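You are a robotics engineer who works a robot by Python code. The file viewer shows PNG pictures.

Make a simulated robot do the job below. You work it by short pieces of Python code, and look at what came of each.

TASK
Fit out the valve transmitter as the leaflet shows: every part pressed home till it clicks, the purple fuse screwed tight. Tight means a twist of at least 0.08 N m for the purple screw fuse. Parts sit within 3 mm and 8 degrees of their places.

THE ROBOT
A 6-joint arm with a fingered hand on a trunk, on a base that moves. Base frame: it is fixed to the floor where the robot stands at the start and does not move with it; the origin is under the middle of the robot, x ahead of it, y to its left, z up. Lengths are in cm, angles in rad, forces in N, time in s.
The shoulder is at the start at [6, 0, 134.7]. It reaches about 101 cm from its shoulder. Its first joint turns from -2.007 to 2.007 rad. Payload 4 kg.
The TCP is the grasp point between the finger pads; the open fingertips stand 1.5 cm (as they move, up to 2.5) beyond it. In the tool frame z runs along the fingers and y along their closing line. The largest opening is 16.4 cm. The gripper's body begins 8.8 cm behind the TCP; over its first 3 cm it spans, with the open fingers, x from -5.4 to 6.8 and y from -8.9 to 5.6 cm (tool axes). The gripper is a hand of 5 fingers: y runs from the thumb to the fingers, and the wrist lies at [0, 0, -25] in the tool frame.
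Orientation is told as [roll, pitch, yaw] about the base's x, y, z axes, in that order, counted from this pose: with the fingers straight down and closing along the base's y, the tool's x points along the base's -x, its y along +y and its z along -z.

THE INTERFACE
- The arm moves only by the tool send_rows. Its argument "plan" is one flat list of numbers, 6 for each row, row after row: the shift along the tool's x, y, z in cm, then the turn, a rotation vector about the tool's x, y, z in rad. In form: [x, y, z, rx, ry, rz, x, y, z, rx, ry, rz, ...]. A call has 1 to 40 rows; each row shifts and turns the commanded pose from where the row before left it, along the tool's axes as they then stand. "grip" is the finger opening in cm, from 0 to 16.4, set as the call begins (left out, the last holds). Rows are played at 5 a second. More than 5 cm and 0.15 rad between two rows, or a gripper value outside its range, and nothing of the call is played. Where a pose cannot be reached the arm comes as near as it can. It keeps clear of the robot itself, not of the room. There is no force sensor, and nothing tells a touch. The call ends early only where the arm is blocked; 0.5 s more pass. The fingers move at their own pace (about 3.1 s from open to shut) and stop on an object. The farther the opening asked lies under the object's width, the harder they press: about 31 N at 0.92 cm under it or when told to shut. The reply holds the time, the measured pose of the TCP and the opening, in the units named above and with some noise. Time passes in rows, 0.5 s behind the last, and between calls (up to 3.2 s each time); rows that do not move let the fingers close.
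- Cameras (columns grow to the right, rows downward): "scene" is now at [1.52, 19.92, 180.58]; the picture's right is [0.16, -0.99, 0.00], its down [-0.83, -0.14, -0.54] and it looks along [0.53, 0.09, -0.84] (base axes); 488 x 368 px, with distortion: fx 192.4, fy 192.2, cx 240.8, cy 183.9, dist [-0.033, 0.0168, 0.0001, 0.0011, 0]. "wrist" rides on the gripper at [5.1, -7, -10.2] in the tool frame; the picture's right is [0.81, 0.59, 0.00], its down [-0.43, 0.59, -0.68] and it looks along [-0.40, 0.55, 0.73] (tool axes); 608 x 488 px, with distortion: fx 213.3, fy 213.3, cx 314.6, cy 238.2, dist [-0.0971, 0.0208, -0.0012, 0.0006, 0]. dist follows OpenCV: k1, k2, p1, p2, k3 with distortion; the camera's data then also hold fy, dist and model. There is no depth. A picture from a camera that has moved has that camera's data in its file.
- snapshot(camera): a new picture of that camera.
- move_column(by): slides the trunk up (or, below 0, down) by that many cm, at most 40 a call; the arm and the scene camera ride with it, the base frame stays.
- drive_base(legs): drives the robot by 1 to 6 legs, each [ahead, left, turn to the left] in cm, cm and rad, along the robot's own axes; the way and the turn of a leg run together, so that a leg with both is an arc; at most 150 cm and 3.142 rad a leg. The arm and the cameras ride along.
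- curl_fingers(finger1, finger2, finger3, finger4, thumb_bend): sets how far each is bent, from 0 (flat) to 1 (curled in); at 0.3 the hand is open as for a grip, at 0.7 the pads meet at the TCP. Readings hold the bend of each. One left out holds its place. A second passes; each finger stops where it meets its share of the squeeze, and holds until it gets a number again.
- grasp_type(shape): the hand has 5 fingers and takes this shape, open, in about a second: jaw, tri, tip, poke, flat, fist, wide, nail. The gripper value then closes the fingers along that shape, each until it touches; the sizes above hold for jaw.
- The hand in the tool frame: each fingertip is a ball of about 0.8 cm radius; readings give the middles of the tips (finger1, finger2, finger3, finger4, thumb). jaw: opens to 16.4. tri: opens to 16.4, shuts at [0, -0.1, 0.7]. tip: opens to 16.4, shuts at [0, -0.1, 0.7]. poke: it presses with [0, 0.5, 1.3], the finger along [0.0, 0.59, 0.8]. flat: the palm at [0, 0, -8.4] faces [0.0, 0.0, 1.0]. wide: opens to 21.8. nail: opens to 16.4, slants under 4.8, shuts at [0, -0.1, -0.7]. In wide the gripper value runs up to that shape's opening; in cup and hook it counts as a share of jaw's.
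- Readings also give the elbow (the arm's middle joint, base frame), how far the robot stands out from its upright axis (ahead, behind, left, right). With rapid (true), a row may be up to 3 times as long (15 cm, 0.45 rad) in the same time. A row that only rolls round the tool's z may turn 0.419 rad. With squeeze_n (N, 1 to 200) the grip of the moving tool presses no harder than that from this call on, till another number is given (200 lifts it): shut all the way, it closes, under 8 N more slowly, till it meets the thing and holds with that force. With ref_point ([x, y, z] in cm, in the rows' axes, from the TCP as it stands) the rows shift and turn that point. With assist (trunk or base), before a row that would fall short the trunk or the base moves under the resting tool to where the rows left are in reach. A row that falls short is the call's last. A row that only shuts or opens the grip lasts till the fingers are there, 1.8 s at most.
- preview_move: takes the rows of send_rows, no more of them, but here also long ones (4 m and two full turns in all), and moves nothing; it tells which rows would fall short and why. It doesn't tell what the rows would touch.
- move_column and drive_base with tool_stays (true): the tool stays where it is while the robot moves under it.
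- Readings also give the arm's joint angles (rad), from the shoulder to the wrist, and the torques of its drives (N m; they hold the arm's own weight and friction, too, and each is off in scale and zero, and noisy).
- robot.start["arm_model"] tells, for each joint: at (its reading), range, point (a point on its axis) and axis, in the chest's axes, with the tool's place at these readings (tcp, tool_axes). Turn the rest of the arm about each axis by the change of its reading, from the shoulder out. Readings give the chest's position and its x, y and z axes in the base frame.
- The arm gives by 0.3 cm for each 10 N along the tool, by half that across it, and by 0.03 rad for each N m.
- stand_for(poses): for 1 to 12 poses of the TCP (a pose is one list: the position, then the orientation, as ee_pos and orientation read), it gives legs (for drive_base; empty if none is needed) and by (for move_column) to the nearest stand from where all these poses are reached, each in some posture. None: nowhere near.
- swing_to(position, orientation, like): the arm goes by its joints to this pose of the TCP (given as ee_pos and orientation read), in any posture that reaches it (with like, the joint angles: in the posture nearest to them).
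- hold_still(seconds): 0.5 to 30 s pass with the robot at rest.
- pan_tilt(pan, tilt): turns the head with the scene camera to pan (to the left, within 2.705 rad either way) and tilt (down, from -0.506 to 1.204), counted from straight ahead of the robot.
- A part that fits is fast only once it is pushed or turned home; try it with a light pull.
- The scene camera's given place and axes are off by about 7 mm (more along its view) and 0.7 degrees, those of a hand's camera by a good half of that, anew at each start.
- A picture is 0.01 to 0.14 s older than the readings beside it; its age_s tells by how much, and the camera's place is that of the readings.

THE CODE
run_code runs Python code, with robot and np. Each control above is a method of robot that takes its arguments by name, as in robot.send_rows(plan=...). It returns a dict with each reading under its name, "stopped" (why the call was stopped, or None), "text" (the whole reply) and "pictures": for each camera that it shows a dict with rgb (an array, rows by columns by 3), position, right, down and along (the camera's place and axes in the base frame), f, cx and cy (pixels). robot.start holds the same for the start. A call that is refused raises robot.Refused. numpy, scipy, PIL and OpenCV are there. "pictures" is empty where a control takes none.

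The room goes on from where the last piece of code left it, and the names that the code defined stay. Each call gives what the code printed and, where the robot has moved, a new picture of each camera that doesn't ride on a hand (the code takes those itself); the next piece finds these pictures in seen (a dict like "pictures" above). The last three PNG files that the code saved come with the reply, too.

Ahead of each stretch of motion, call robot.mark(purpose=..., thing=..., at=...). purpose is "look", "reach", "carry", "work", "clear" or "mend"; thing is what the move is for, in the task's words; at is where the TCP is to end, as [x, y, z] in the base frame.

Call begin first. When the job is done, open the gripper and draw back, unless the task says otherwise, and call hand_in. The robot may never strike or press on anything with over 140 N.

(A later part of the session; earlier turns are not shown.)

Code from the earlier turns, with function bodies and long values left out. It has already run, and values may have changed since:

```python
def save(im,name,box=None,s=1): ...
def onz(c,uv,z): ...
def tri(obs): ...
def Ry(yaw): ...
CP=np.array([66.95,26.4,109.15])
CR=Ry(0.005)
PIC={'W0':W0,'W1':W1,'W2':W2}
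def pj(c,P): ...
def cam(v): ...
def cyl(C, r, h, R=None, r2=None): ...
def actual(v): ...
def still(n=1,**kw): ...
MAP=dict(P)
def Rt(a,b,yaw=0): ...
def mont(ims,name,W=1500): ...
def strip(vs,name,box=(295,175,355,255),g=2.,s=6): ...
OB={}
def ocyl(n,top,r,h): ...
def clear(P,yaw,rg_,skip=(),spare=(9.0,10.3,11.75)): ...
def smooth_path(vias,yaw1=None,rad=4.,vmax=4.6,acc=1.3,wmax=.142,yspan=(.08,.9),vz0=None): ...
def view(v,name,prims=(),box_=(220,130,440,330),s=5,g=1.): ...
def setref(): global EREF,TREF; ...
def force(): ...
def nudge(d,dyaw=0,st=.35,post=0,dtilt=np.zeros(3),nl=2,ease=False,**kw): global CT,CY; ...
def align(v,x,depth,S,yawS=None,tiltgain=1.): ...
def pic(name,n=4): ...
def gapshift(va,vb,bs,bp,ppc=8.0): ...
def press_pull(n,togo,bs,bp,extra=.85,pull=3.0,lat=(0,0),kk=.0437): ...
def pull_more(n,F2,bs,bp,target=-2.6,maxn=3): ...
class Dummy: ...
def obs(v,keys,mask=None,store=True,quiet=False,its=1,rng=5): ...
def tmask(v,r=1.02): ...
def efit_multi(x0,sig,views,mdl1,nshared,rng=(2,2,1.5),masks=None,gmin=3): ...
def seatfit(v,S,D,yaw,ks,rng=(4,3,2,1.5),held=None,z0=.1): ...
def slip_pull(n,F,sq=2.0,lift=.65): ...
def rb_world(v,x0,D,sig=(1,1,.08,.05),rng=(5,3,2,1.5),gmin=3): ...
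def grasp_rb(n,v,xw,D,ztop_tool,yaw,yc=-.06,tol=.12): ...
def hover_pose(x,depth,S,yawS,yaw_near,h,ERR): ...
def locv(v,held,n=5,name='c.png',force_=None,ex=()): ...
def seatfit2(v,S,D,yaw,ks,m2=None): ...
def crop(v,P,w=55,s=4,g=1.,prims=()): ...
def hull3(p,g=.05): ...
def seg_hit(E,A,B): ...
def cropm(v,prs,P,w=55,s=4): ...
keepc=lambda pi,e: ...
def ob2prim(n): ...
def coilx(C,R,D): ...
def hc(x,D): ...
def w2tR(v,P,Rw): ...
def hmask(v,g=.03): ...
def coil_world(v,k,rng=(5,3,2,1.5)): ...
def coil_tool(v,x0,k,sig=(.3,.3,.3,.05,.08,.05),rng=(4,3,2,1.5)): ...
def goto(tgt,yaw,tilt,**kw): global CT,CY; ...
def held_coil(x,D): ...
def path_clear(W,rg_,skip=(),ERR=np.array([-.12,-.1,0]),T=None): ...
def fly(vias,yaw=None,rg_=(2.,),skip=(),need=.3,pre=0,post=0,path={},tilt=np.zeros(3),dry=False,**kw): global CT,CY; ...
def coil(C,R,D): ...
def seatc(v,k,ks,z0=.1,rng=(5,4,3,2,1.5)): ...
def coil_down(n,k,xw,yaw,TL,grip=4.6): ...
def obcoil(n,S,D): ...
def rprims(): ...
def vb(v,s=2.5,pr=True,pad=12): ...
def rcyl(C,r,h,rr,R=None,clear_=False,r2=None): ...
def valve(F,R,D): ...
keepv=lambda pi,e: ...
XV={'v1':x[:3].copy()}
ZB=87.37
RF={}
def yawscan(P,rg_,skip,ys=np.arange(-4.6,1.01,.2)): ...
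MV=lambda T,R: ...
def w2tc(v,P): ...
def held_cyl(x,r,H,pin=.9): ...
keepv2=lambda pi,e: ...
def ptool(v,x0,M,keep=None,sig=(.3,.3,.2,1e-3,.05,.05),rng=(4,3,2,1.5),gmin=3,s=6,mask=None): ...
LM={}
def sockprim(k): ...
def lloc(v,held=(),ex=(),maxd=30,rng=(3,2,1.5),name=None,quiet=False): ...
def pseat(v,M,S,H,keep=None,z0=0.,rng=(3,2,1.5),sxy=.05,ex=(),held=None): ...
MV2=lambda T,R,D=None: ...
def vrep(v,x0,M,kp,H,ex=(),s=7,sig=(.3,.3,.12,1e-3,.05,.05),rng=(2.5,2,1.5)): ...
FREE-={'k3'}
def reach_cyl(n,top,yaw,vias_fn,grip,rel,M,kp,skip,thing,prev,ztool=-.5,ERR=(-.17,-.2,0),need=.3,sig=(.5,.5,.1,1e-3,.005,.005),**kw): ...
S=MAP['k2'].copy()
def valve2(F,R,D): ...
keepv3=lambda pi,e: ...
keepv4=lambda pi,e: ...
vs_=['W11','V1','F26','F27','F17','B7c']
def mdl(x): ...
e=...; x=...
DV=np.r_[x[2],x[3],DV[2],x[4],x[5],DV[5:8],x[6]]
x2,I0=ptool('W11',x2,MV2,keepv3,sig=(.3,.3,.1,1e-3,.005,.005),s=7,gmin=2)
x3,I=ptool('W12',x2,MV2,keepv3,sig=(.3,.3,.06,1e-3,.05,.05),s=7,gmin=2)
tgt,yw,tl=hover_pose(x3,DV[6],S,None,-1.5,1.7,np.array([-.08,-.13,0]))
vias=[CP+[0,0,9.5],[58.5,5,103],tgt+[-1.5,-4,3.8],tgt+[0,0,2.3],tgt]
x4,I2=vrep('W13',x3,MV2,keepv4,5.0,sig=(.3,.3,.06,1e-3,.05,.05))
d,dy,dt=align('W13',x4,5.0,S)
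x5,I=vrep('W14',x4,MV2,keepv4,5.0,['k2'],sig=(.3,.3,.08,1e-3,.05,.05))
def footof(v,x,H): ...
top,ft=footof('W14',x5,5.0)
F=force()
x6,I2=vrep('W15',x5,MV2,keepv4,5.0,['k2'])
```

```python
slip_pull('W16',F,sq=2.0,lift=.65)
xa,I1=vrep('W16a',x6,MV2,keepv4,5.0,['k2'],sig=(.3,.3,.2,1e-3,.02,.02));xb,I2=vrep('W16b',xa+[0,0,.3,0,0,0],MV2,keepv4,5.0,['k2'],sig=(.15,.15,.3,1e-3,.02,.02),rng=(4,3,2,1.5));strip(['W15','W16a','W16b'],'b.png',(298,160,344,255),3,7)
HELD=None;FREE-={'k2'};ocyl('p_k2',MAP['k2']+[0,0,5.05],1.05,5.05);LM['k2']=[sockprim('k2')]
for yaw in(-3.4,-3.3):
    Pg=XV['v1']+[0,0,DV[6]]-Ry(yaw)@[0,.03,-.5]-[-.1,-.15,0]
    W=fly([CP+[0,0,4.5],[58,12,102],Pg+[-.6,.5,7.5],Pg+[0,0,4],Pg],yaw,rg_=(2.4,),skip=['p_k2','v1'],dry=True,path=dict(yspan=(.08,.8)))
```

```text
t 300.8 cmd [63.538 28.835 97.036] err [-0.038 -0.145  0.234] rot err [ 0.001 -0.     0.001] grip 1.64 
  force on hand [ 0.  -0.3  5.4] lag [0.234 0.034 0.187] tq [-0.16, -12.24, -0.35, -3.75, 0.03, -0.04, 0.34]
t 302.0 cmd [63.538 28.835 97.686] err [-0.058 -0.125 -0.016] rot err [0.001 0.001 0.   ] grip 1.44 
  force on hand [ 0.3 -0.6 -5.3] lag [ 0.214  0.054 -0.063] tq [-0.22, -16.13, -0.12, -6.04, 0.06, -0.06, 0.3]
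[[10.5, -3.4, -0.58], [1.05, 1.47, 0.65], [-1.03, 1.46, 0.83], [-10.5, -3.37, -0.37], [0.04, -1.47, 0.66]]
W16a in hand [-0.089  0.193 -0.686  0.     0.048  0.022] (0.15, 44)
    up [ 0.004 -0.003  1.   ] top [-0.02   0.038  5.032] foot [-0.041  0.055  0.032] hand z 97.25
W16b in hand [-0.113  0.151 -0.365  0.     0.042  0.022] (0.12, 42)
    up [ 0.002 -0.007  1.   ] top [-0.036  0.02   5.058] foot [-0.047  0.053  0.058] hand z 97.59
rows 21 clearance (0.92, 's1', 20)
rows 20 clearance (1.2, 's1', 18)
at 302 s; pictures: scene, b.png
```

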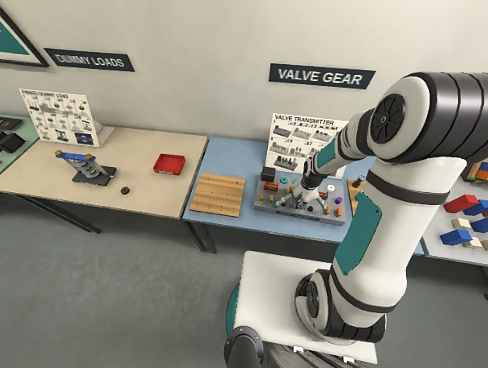

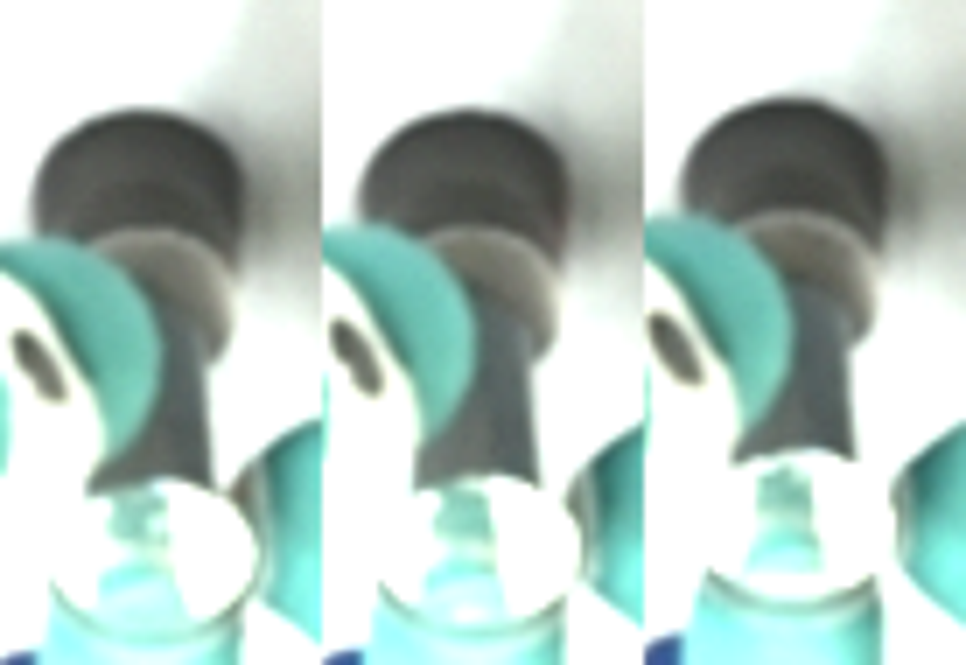

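```python
def reach_cyl(n,top,yaw,vias_fn,grip,rel,M,kp,skip,thing,prev,gt=(-.06,.06,-.5),ERR=(-.1,-.15,0),need=.3,sig=(.5,.5,.1,1e-3,.005,.005),grip0=None,**kw):
    Pg=np.array(top)-Ry(yaw)@np.array(gt)-np.array(ERR);vias=vias_fn(Pg);rg=(grip/2+.8,)
    W=smooth_path(vias,yaw,**kw.get('path',{}));assert path_clear(W,rg,skip)[0]>=need-.1
    robot.mark(purpose='clear',thing=prev,at=[float(a) for a in vias[0]])
    still(1,grip=grip,squeeze_n=200);pic(rel)
    robot.mark(purpose='reach',thing=thing,at=[float(a) for a in Pg])
    fly(vias,yaw,rg_=rg,skip=skip,need=need,**kw)
    pic(n);return ptool(n,w2tc(n,top),M,kp,sig=sig,rng=(5,4,3,2,1.5),mask=tmask(n,1.1))
x2,I=reach_cyl('X1',XV['v1']+[0,0,DV[6]],-3.3,lambda Pg:[CP+[0,0,4.5],[58,12,102],Pg+[-.6,.5,7.5],Pg+[0,0,4],Pg],3.2,'W17',MV2,keepv3,['p_k2','v1'],'small valve','small valve',path=dict(yspan=(.08,.8)))
mont(I,'a.png');save(PIC['X1']['rgb'],'b.png',None,2)
```

```text
t 303.6 cmd [63.538 28.835 97.686] err [-0.168 -0.185  0.134] rot err [0.001 0.001 0.   ] grip 3.27 
rows 20 clearance (1.14, 's1', 18)
t 308.6 cmd [59.714 -2.806 91.879] err [-0.214  0.016  0.231] rot err [0.002 0.001 0.003] grip 3.27 
X1 in hand [-0.015  0.085 -0.386  0.    -0.001  0.002] (0.21, 59)
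at 309 s; pictures: scene, a.png, b.png
```

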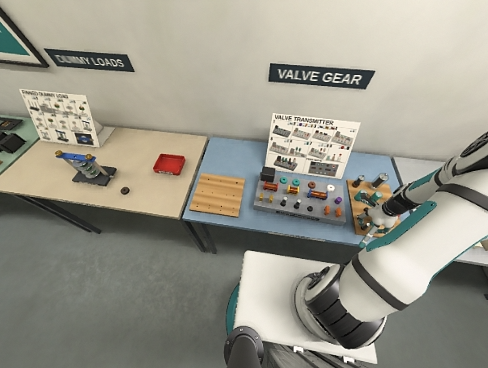

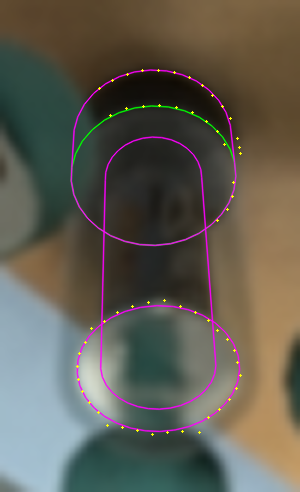

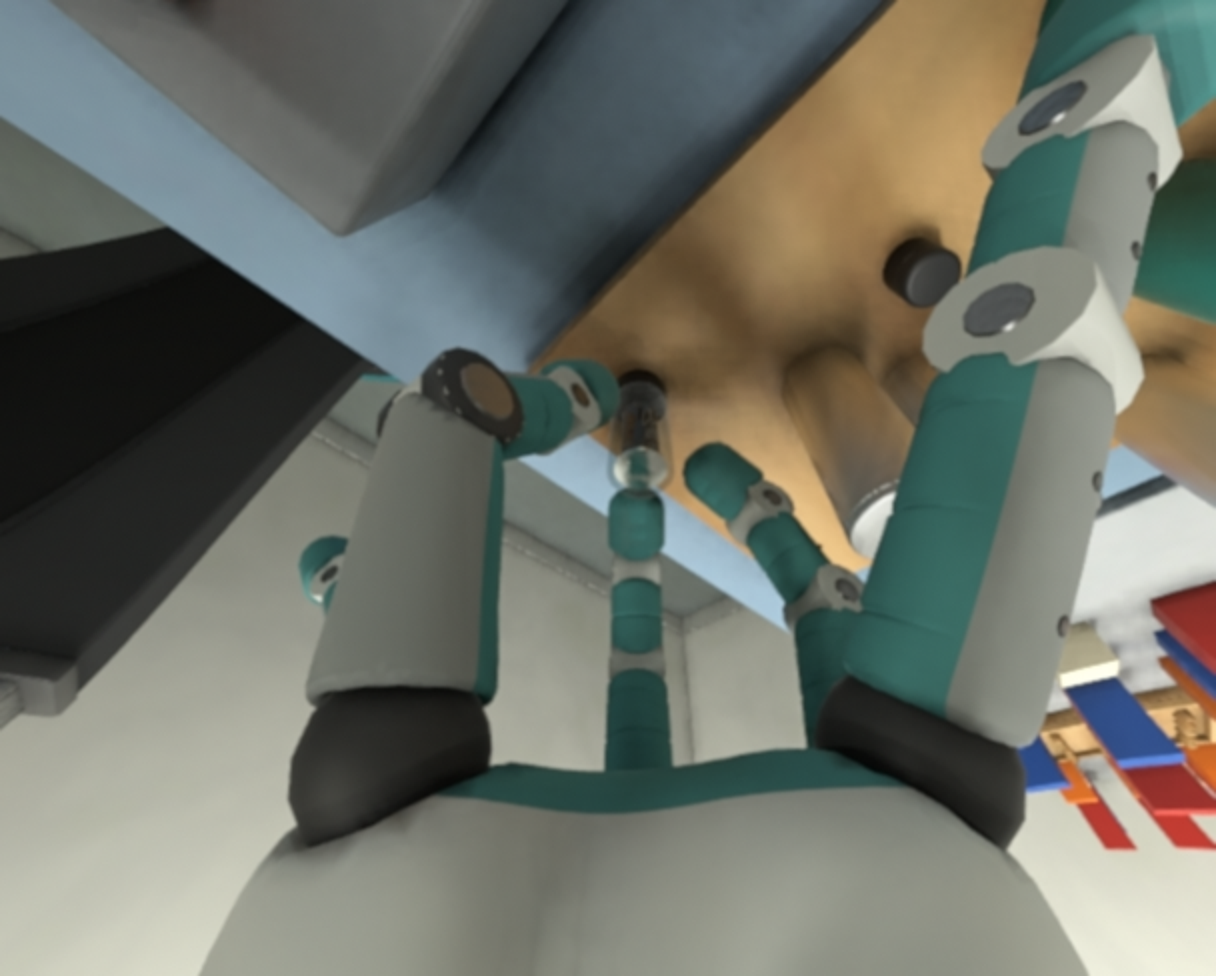

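```python
r=still(2,grip=0,squeeze_n=200);print(r['fingertips']);pic('X2')
x3,I=ptool('X2',x2,MV2,keepv3,sig=(.3,.3,.06,1e-3,.05,.05),s=7,gmin=2)
assert r['grip_width']>1.2 and np.abs(x3[:2]).max()<.4
S=MAP['k1'].copy();del OB['v1'];HELD=held_cyl(x3,1.03,5.0)
tgt,yw,tl=hover_pose(x3,DV[6],S,None,-1.5,1.7,np.array([-.15,-.15,0]));print(tgt,yw,tl)
vias=[CP+[0,0,10.5],[58.5,8,103.3],tgt+[-1.5,-3,3.8],tgt+[0,0,2.3],tgt]
robot.mark(purpose='carry',thing='small valve',at=[float(a) for a in tgt])
fly(vias,yw,rg_=(1.8,),skip=['rboard'],tilt=tl,path=dict(yspan=(.13,.92)))
pic('X3');setref();x4,I2=vrep('X3',x3,MV2,keepv4,5.0,sig=(.3,.3,.06,1e-3,.05,.05));mont(I+I2,'a.png');lloc('X3',MV2(x4[:3],Rt(x4[4],x4[5])),name='c.png');d,dy,dt=align('X3',x4,5.0,S)
```

```text
t 310.3 cmd [59.714 -2.806 91.879] err [-0.224  0.006  0.211] rot err [0.    0.001 0.003] grip 1.72 
[[10.12, -3.31, -0.14], [0.94, 1.26, 0.54], [-1.04, 1.28, 0.59], [-10.01, -3.18, 0.0], [0.03, -1.42, 0.54]]
X2 in hand [-0.226  0.049 -0.409  0.    -0.015  0.034] (0.21, 57)
[63.47  22.748 99.194] -1.5 [-0.032  0.009  0.   ]
rows 19 clearance (0.92, 'held-s_k1', 18)
t 315.1 cmd [63.47  22.748 99.194] err [ 0.05  -0.108  0.116] rot err [-0.001  0.002 -0.002] grip 1.71 
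X3 in hand [-0.206  0.071 -0.434  0.    -0.003  0.038] (0.17, 42)
    up [ 0.011 -0.004  1.   ] top [0.232 0.181 6.833] foot [0.178 0.202 1.834] hand z 99.3
lloc X3 [-0.003 -0.    -0.     0.05   0.122 -0.096] (0.29, 289)
to go [-0.227 -0.183 -1.835] dyaw 0 dtilt [-0.004 -0.011  0.   ]
at 315 s; pictures: scene, a.png, c.png
```

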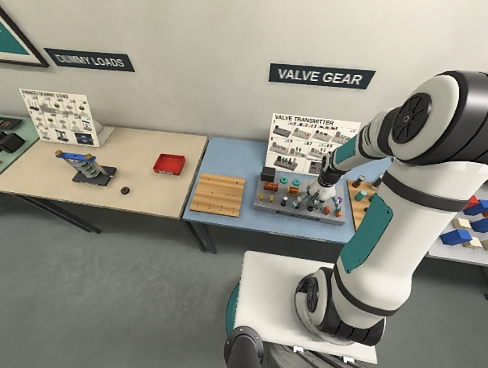

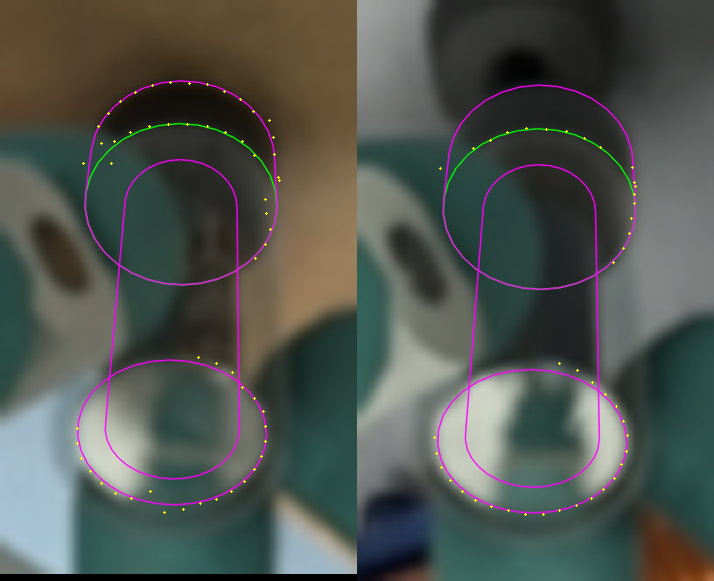

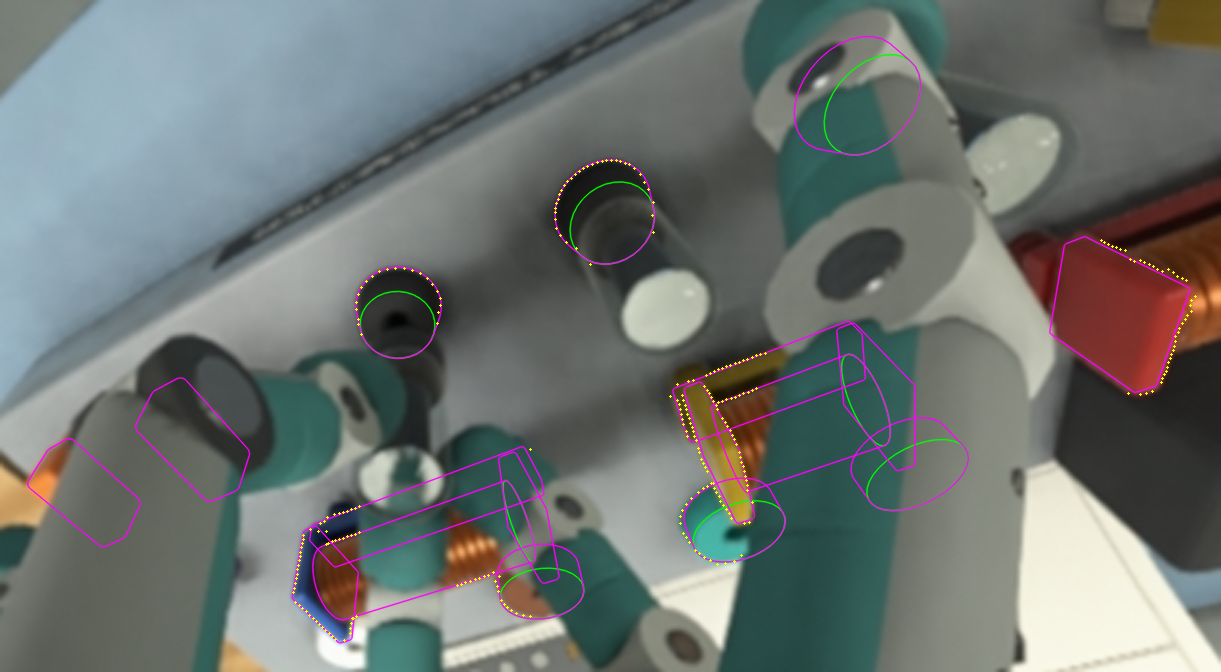

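```python
robot.mark(purpose='work',thing='small valve',at=[float(a) for a in CP+d])
nudge(d+[0,0,.45],0,dtilt=dt,ease=True);F=force();pic('X4');x5,I=vrep('X4',x4,MV2,keepv4,5.0,['k1'],sig=(.3,.3,.08,1e-3,.05,.05));mont(I,'a.png')
top,ft=footof('X4',x5,5.0)
if ft[2]<.72 and np.abs(ft[:2]).max()<.13:
    cor=np.r_[(ft-top)[:2]*.7,0]+[-.06,0,0];nudge(cor+[0,0,-ft[2]-1.0+.04*max(F[2],0)],st=.25,post=1);F=force();pic('X5');x6,I2=vrep('X5',x5,MV2,keepv4,5.0,['k1']);mont(I+I2,'a.png');strip(['X3','X4','X5'],'b.png',(298,160,344,255),3,7)
```

```text
t 316.4 cmd [63.244 22.566 97.809] err [-0.004 -0.146  0.141] rot err [-0.003  0.002 -0.002] grip 1.76 
  force on hand [-0.   0.7  4.1] lag [-0.053 -0.037  0.025] tq [0.3, -13.84, -0.02, -3.95, 0.01, 0.03, 0.17]
X4 in hand [-0.215  0.054 -0.471 -0.    -0.011  0.065] (0.23, 39)
    up [-0.009 -0.025  1.   ] top [-0.011 -0.163  5.51 ] foot [ 0.033 -0.04   0.512] hand z 97.94
t 318.0 cmd [63.215 22.652 96.462] err [ 0.105 -0.172  0.808] rot err [-0.004 -0.002 -0.004] grip 1.82 
  force on hand [ 0.7  0.4 16.1] lag [ 0.056 -0.064  0.692] tq [0.07, -8.76, -0.65, -0.99, 0.08, 0.25, 0.22]
X5 in hand [-0.208  0.097 -0.574 -0.     0.011  0.05 ] (0.23, 41)
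    up [ 0.011 -0.007  1.   ] top [ 0.071 -0.065  4.921] foot [ 0.016 -0.029 -0.078] hand z 97.25
at 318 s; pictures: scene, a.png, b.png
```

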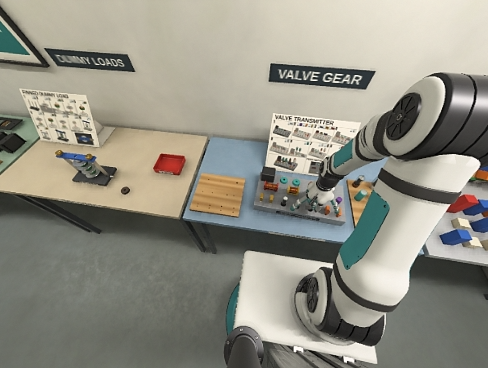

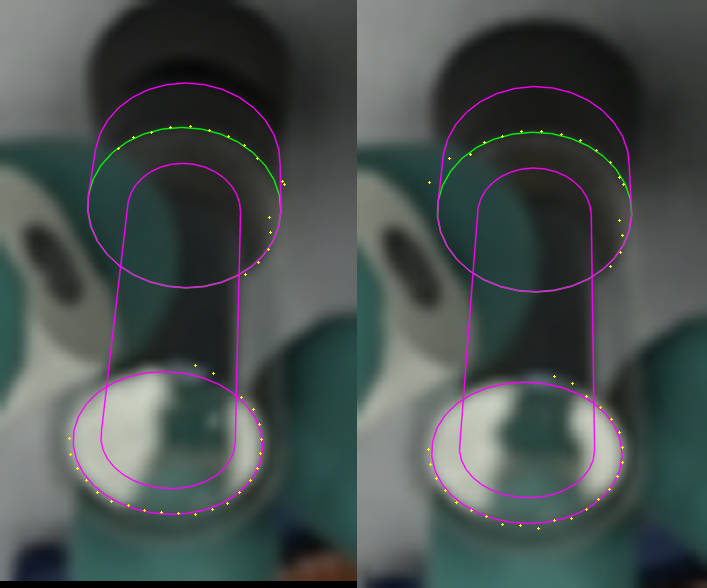

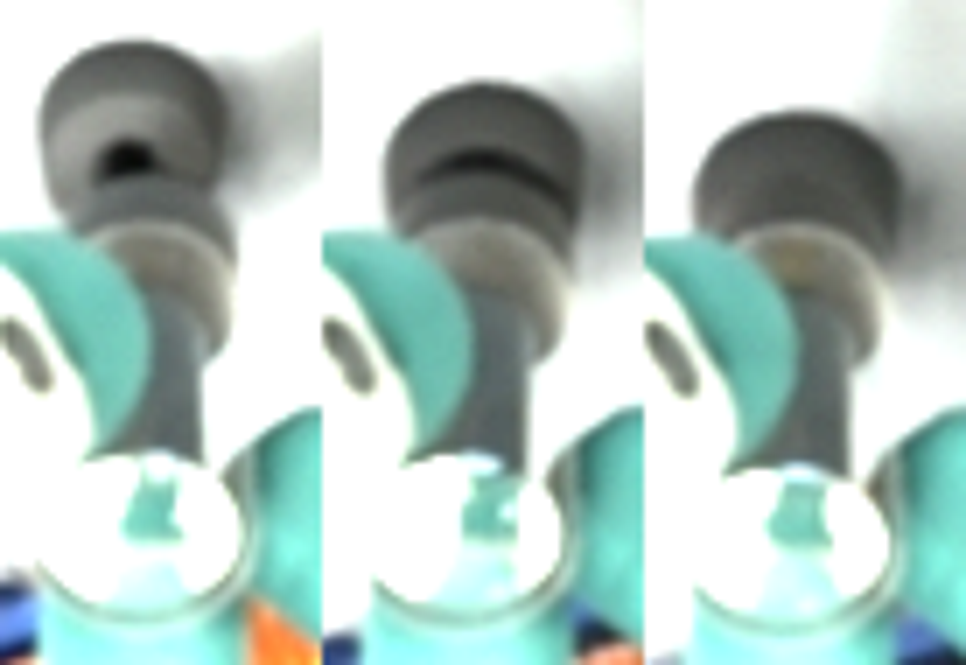

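```python
nudge([-.04,.03,-.27],st=.3);F=force()
slip_pull('X6',F,sq=2.0,lift=.65)
xa,I1=vrep('X6a',x6,MV2,keepv4,5.0,['k1'],sig=(.3,.3,.2,1e-3,.02,.02));xb,I2=vrep('X6b',xa+[0,0,.3,0,0,0],MV2,keepv4,5.0,['k1'],sig=(.15,.15,.3,1e-3,.02,.02),rng=(4,3,2,1.5));strip(['X5','X6a','X6b'],'b.png',(298,160,344,255),3,7)
HELD=None;FREE-={'k1'};ocyl('p_k1',MAP['k1']+[0,0,5.05],1.05,5.05);LM['k1']=[sockprim('k1')]
print([k for k in PIC if k[0] in 'WL'])
for v in ['L1','L2','L3']: print(v,cam(v)['position'])
```

```text
t 318.5 cmd [63.175 22.682 96.192] err [ 0.125 -0.182  1.038] rot err [-0.004 -0.004 -0.003] grip 1.88 
  force on hand [ 0.6  0.7 23. ] lag [ 0.076 -0.074  0.922] tq [-0.2, -6.46, -0.16, 0.63, 0.02, 0.2, 0.28]
t 319.9 cmd [63.175 22.682 96.911] err [ 0.005 -0.162  0.459] rot err [-0.005  0.002 -0.002] grip 1.75 
  force on hand [ 0.3 -0.4  5.9] lag [-0.044 -0.054  0.344] tq [-0.67, -12.75, -0.35, -3.46, 0.07, 0.15, 0.25]
t 320.9 cmd [63.175 22.682 97.561] err [-0.205 -0.162  0.069] rot err [-0.004  0.003 -0.003] grip 1.72 
  force on hand [ 1.4 -0.2 -1.5] lag [-0.254 -0.054 -0.046] tq [-0.65, -15.24, -0.65, -4.45, 0.01, 0.43, 0.28]
[[10.45, -3.39, -0.45], [1.0, 1.4, 0.81], [-1.13, 1.57, 0.73], [-10.62, -3.44, -0.53], [0.05, -1.61, 0.6]]
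X6a in hand [-0.205  0.024 -0.646 -0.     0.006  0.043] (0.16, 44)
    up [ 0.007 -0.001  1.   ] top [ 0.006 -0.012  5.006] foot [-0.029 -0.005  0.006] hand z 97.26
X6b in hand [-0.211  0.049 -0.443 -0.    -0.012  0.034] (0.2, 43)
    up [-0.009  0.008  1.   ] top [-0.161  0.005  5.029] foot [-0.116 -0.034  0.029] hand z 97.49
['W0', 'W1', 'W2', 'L1', 'L2', 'L3', 'W11', 'W12', 'W13', 'W14', 'W15', 'W16a', 'W16b', 'W17']
L1 [ 64.03   30.675 118.931]
L2 [ 65.015  38.848 117.966]
L3 [ 64.89   46.934 118.02 ]
at 321 s; pictures: scene, b.png
```

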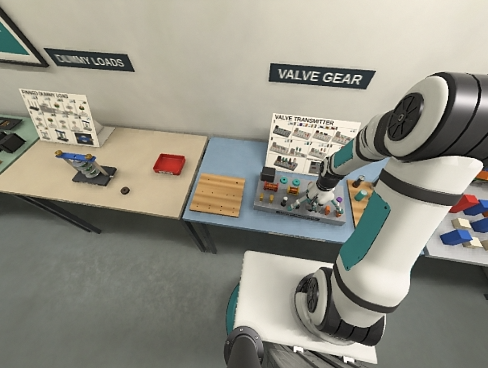

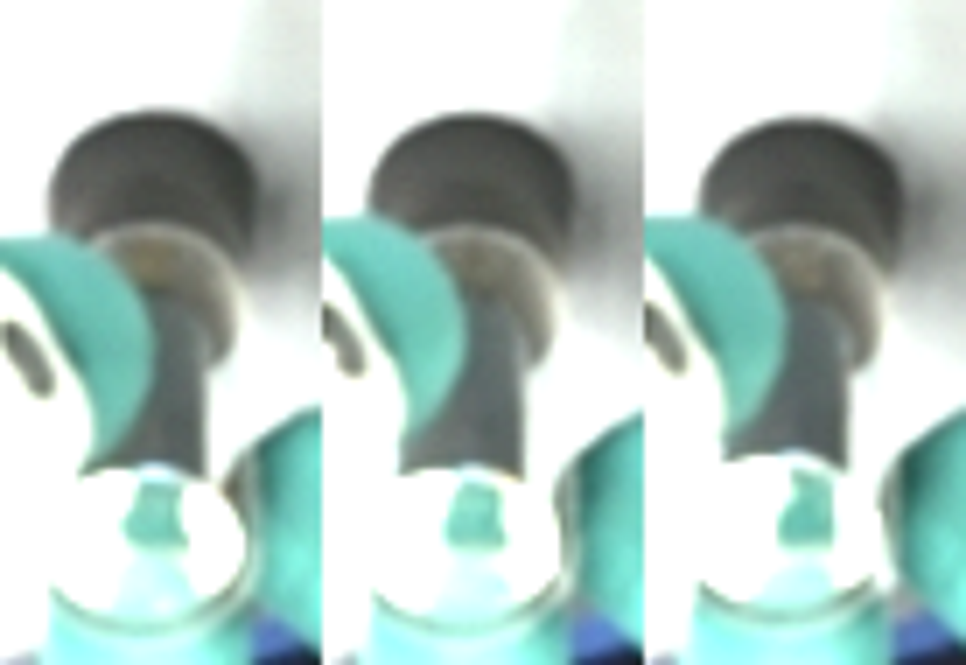

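```python
OB1=dict(OB);ys=np.arange(-2.2,-.7,.1)
for k,sk in(('s1','k3'),('s2','k2'),('s3','k1')):
    P=RF[k][:3]-[0,0,.6];print(k,yawscan(P,(2.35,3.0),[k,'rboard'],ys))
    P=np.r_[MAP[sk][:2],98.4];print(sk,yawscan(P,(2.35,2.8),['p_'+sk],ys))
    del OB[k];ocyl('p_'+sk,np.r_[MAP[sk][:2],99.05],1.57,7.3)
OB.clear();OB.update(OB1)
HS=7.32;MS=lambda T,R:[rcyl(T,1.553,HS,.12,R)]
# chassis top height from its near edge, seen in several views
print(tri([(cam('X1'),(171.5,116.5)),(cam('B7c'),(40+415/5,170+125/5)),(cam('Y4'),(60+112/3,40+612/3))]))
```

```text
s1 -2.2:0.5 -2.1:0.4 -2.0:0.4 -1.9:0.5 -1.8:0.6 -1.7:0.9 -1.6:1.2 -1.5:1.5 -1.4:1.9 -1.3:2.1 -1.2:1.4 -1.1:0.8 -1.0:0.3 -0.9:-0.1 -0.8:-0.3 -0.7:-0.2
k3 -2.2:1.3 -2.1:0.9 -2.0:0.9 -1.9:0.9 -1.8:0.9 -1.7:1.1 -1.6:1.7 -1.5:1.0 -1.4:0.3 -1.3:0.1 -1.2:0.4 -1.1:1.1 -1.0:1.7 -0.9:1.5 -0.8:1.6 -0.7:1.3
s2 -2.2:1.6 -2.1:1.6 -2.0:1.7 -1.9:1.8 -1.8:2.0 -1.7:2.2 -1.6:2.4 -1.5:2.6 -1.4:2.5 -1.3:2.2 -1.2:2.0 -1.1:1.8 -1.0:1.7 -0.9:1.5 -0.8:0.6 -0.7:-0.3
k2 -2.2:1.0 -2.1:0.6 -2.0:0.4 -1.9:0.4 -1.8:0.6 -1.7:0.9 -1.6:1.3 -1.5:1.5 -1.4:1.3 -1.3:1.2 -1.2:0.9 -1.1:0.6 -1.0:0.3 -0.9:0.1 -0.8:-0.1 -0.7:-0.2
s3 -2.2:0.0 -2.1:-0.2 -2.0:-0.2 -1.9:0.1 -1.8:0.6 -1.7:1.1 -1.6:1.8 -1.5:2.2 -1.4:2.0 -1.3:1.8 -1.2:1.5 -1.1:1.3 -1.0:1.1 -0.9:1.0 -0.8:1.0 -0.7:1.0
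k1 -2.2:0.8 -2.1:-0.3 -2.0:-0.6 -1.9:-0.6 -1.8:-0.5 -1.7:0.4 -1.6:1.3 -1.5:1.8 -1.4:1.6 -1.3:1.3 -1.2:0.9 -1.1:0.6 -1.0:0.3 -0.9:0.0 -0.8:-0.1 -0.7:-0.2
(array([59.621,  6.656, 91.666]), [array([ 0.7, -1.3]), array([-0. , -0.1]), array([-0.7, -0. ])])
at 321 s; pictures: none, as the robot has not moved
```

```python
x2,I=reach_cyl('S1',RF['s1'][:3],-1.5,lambda Pg:[CP+[0,0,4.3],[63.5,8,102],Pg+[0,1,6.5],Pg+[0,0,3.5],Pg],4.3,'X7',MS,None,['p_k1','s1'],'shield can','small valve',gt=(-.06,.04,-.6))
mont(I,'a.png');save(PIC['S1']['rgb'],'b.png',(200,120,440,330),4)
```

```text
t 322.6 cmd [63.175 22.682 97.561] err [-0.145 -0.092  0.159] rot err [-0.005  0.003 -0.003] grip 4.25 
rows 12 clearance (1.61, 's2', 11)
t 326.1 cmd [64.502 -4.082 94.086] err [ 0.088 -0.048  0.204] rot err [-0.004  0.006 -0.   ] grip 4.25 
S1 in hand [-0.4    0.041 -0.416 -0.    -0.006  0.003] (0.29, 50)
at 326 s; pictures: scene, a.png, b.png
```

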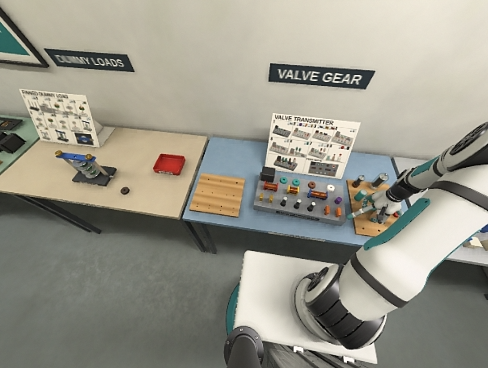

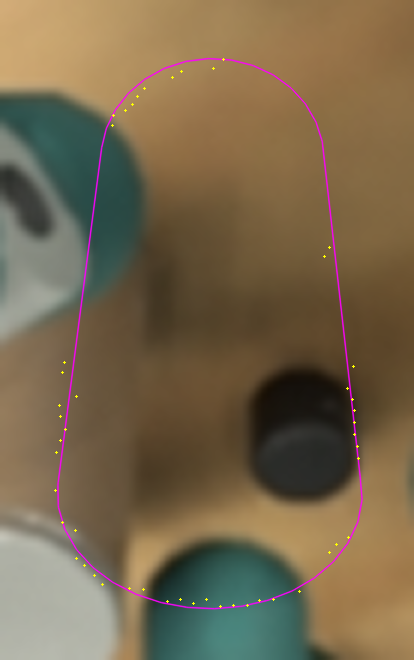

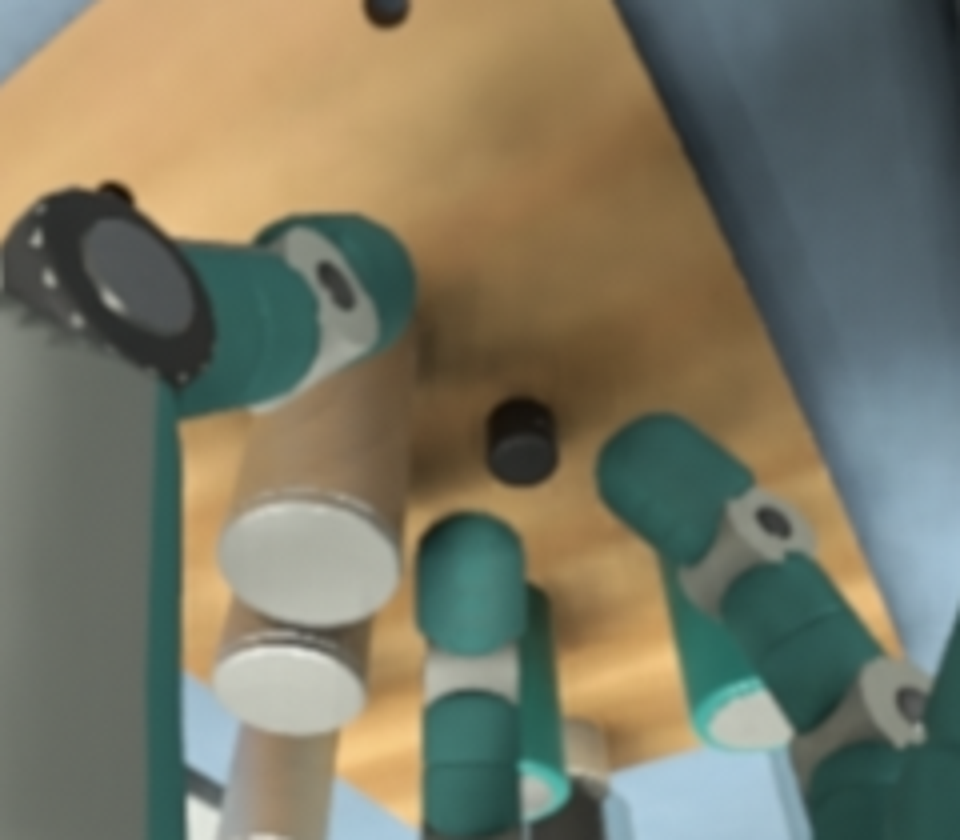

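```python
Is=[]
pr=[rcyl(RF[k][:3],1.553,HS,0.001)[:4] for k in('s1','s2','s3')]+[cyl(RF['bc'][:3],.85,1.55)]
for v in['B8','V1','V3','W11','W12','W13','X1','X2','S1']:
    c=cam(v);pp=[p for p in pr if ((p[1]-c['position'])@c['along']/np.linalg.norm(p[1]-c['position'],axis=1)).min()>.45]
    uv=pj(c,RF['s1'][:3]-[0,0,3.5])[0];print(v,uv)
    if -20<uv[0]<630 and -20<uv[1]<400: Is.append(crop(v,RF['s1'][:3]-[0,0,3.5],w=80,s=3,prims=pp))
mont(Is,'a.png');save(PIC['S1']['rgb'],'b.png',None,2)
```

```text
B8 [138.042 266.708]
V1 [516.598 227.974]
V3 [110.54  286.677]
W11 [432.65  226.607]
W12 [432.562 226.713]
W13 [140.301 285.772]
X1 [397.255 193.899]
X2 [397.149 193.845]
S1 [316.561 206.031]
at 326 s; pictures: a.png, b.png
```

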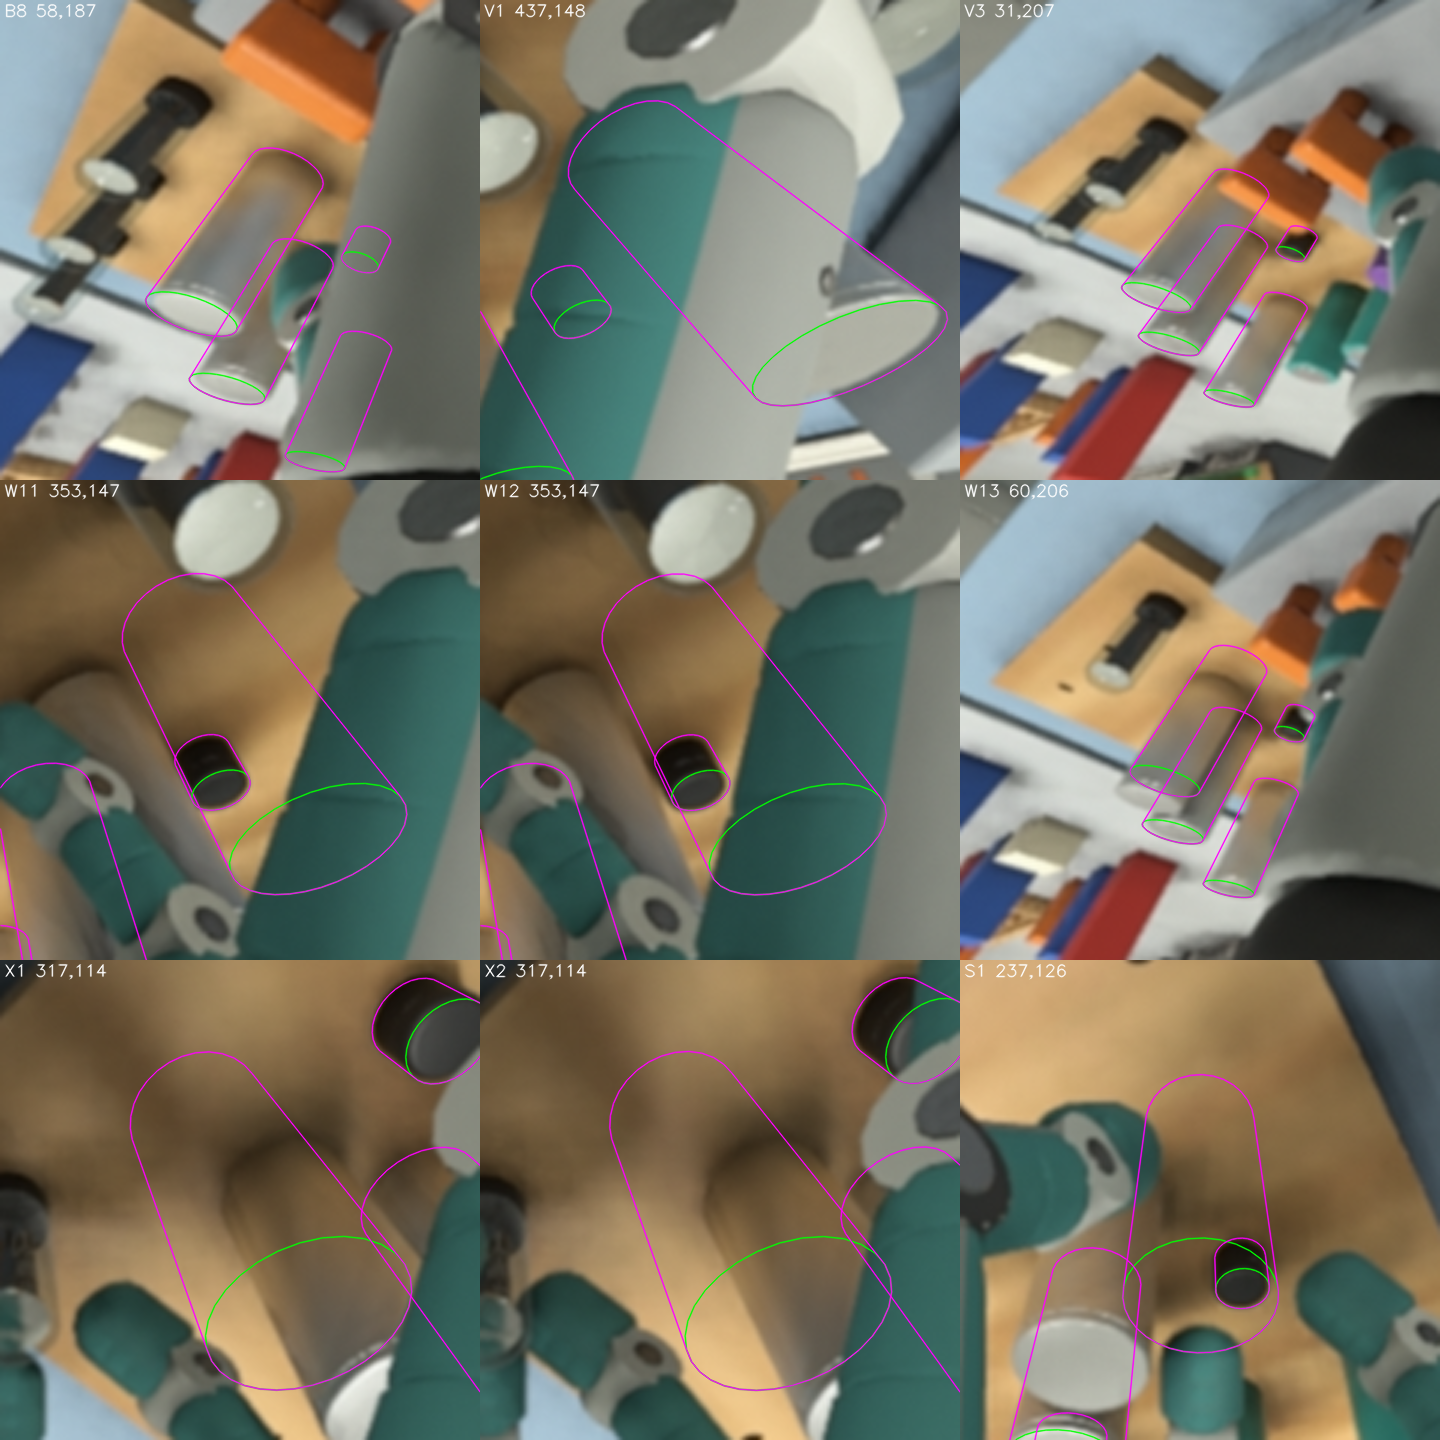

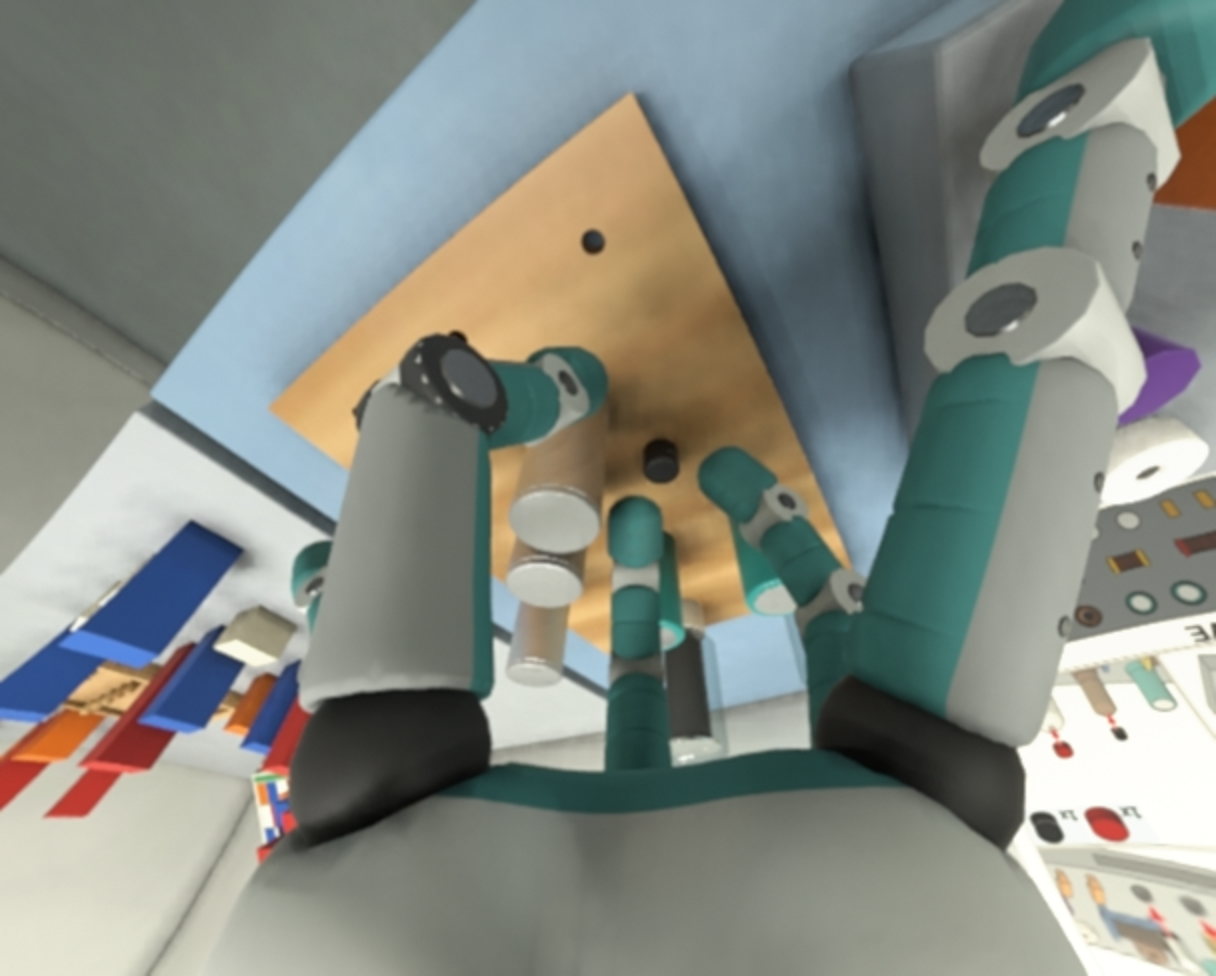

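```python
Is=[]
for v in['V3','V4','V5','V6','V7','V8a','V8b','V9']:
    Is.append(crop(v,RF['s1'][:3]-[0,0,3.5],w=45,s=4,prims=pr))
mont(Is,'a.png');Is=[]
T=onz(cam('S1'),(277.5,260),94.69);print(T)
for k,vs_,x0 in[('s1',['S1','X1','X2','W11'],T[:2]),('s2',['S1','W13'],RF['s2'][:2]),('s3',['S1','W13','V1'],RF['s3'][:2])]:
    x,e,I=efit3(lambda x:MS([x[0],x[1],94.69],np.eye(3)),x0,[.5,.5],[cam(v) for v in vs_],masks=[hmask(v) for v in vs_],rng=(5,4,3,2,1.5),vs=.05,s=3,gmin=3);print(k,x,e,RF[k][:2]);Is+=I
    if k=='s1': NS1=x
mont(Is,'b.png')
```

```text
[64.716 -7.503 94.69 ]
s1 [64.899 -7.553] (0.18, 317) [64.446 -4.289]
s2 [ 67.682 -10.47 ] (0.15, 71) [ 67.634 -10.461]
s3 [ 74.25 -16.84] (0.09, 174) [ 74.201 -16.914]
at 326 s; pictures: a.png, b.png
```

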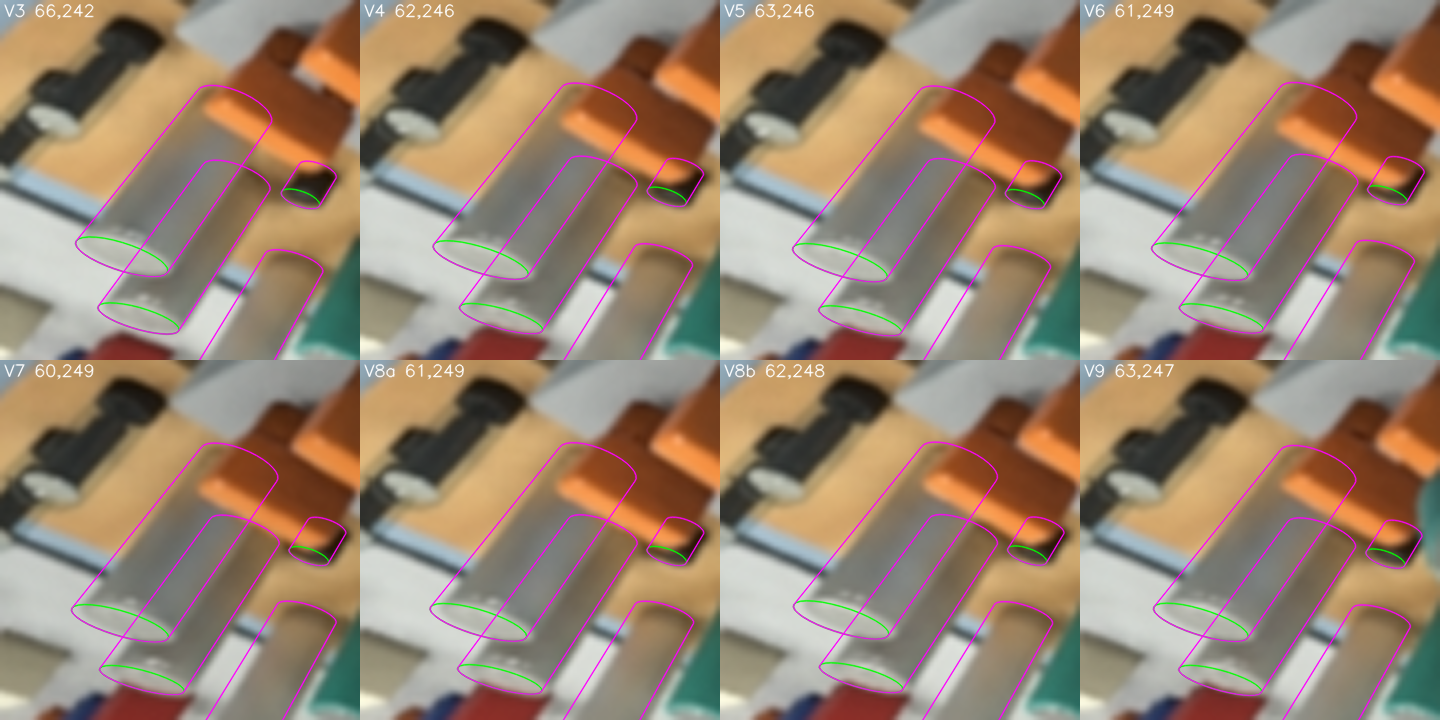

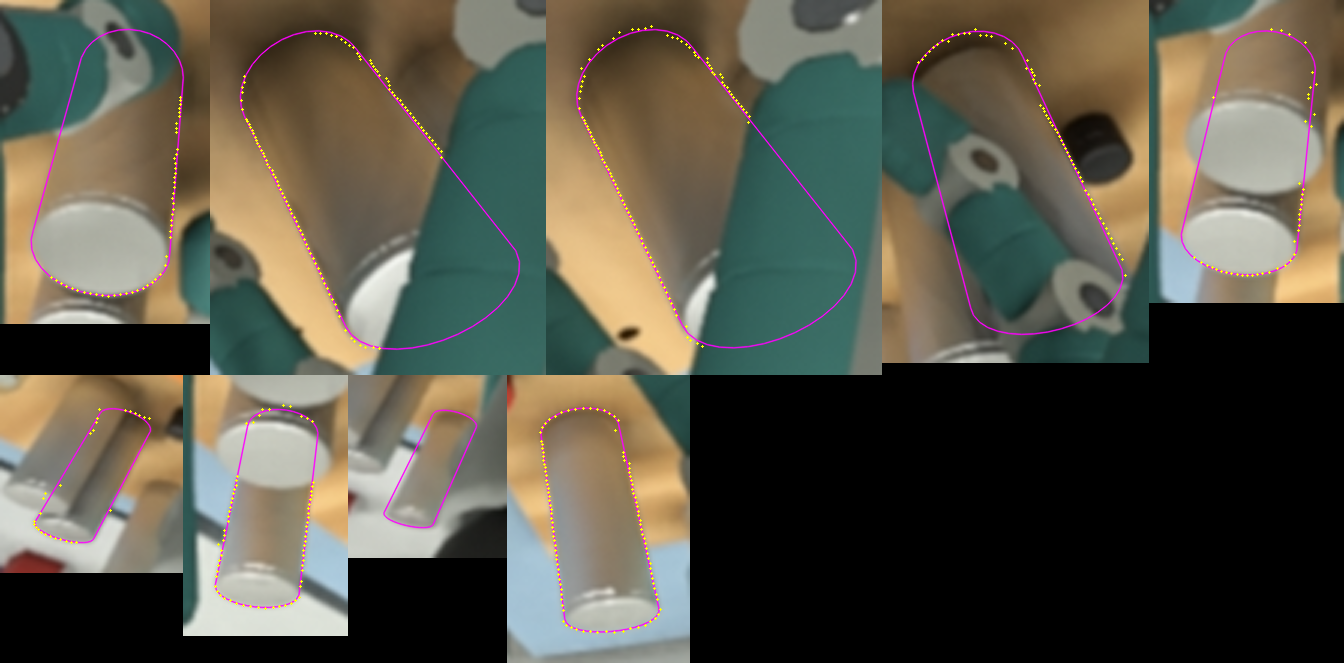

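```python
RF['s1'][:2]=NS1;RF['s2'][:2]=[67.66,-10.465];RF['s3'][:2]=[74.23,-16.87]
for k in('s1','s2','s3'): ocyl(k,RF[k][:3],1.57,7.32)
print(clear(actual('S1')[0],CR,(2.95,)))
ys=np.arange(-2.2,-.3,.1)
for k in('s1','s2'): print(k,yawscan(RF[k][:3]-[0,0,.6],(2.35,2.95),[k,'rboard'],ys))
# check that the other parts on the board are where I mapped them
view('S1','a.png',[cyl(RF[k][:3],RF[k][3],RF[k][2]-ZB) for k in RF]+[cyl([84,-12.4,98],2.2,10.6),cyl([83.7,-3.1,94.5],1.6,7.1)],(230,170,440,400),5);
sc=robot.snapshot(camera='scene')['pictures']['scene'];save(sc['rgb'],'b.png',(240,160,430,250),8)
```

```text
(0.34, 's1')
s1 -2.2:-0.8 -2.1:-1.1 -2.0:-1.4 -1.9:-1.6 -1.8:-1.7 -1.7:-1.7 -1.6:-1.6 -1.5:-1.4 -1.4:-1.1 -1.3:-0.8 -1.2:-0.4 -1.1:-0.1 -1.0:0.2 -0.9:0.5 -0.8:0.8 -0.7:0.8 -0.6:-0.2 -0.5:-0.5 -0.4:-0.5
s2 -2.2:-1.5 -2.1:-1.3 -2.0:-1.0 -1.9:-0.7 -1.8:-0.3 -1.7:0.0 -1.6:0.3 -1.5:0.6 -1.4:0.8 -1.3:1.1 -1.2:1.3 -1.1:1.4 -1.0:1.2 -0.9:1.0 -0.8:0.6 -0.7:-0.3 -0.6:-1.2 -0.5:-2.0 -0.4:-1.9
at 326 s; pictures: a.png, b.png
```

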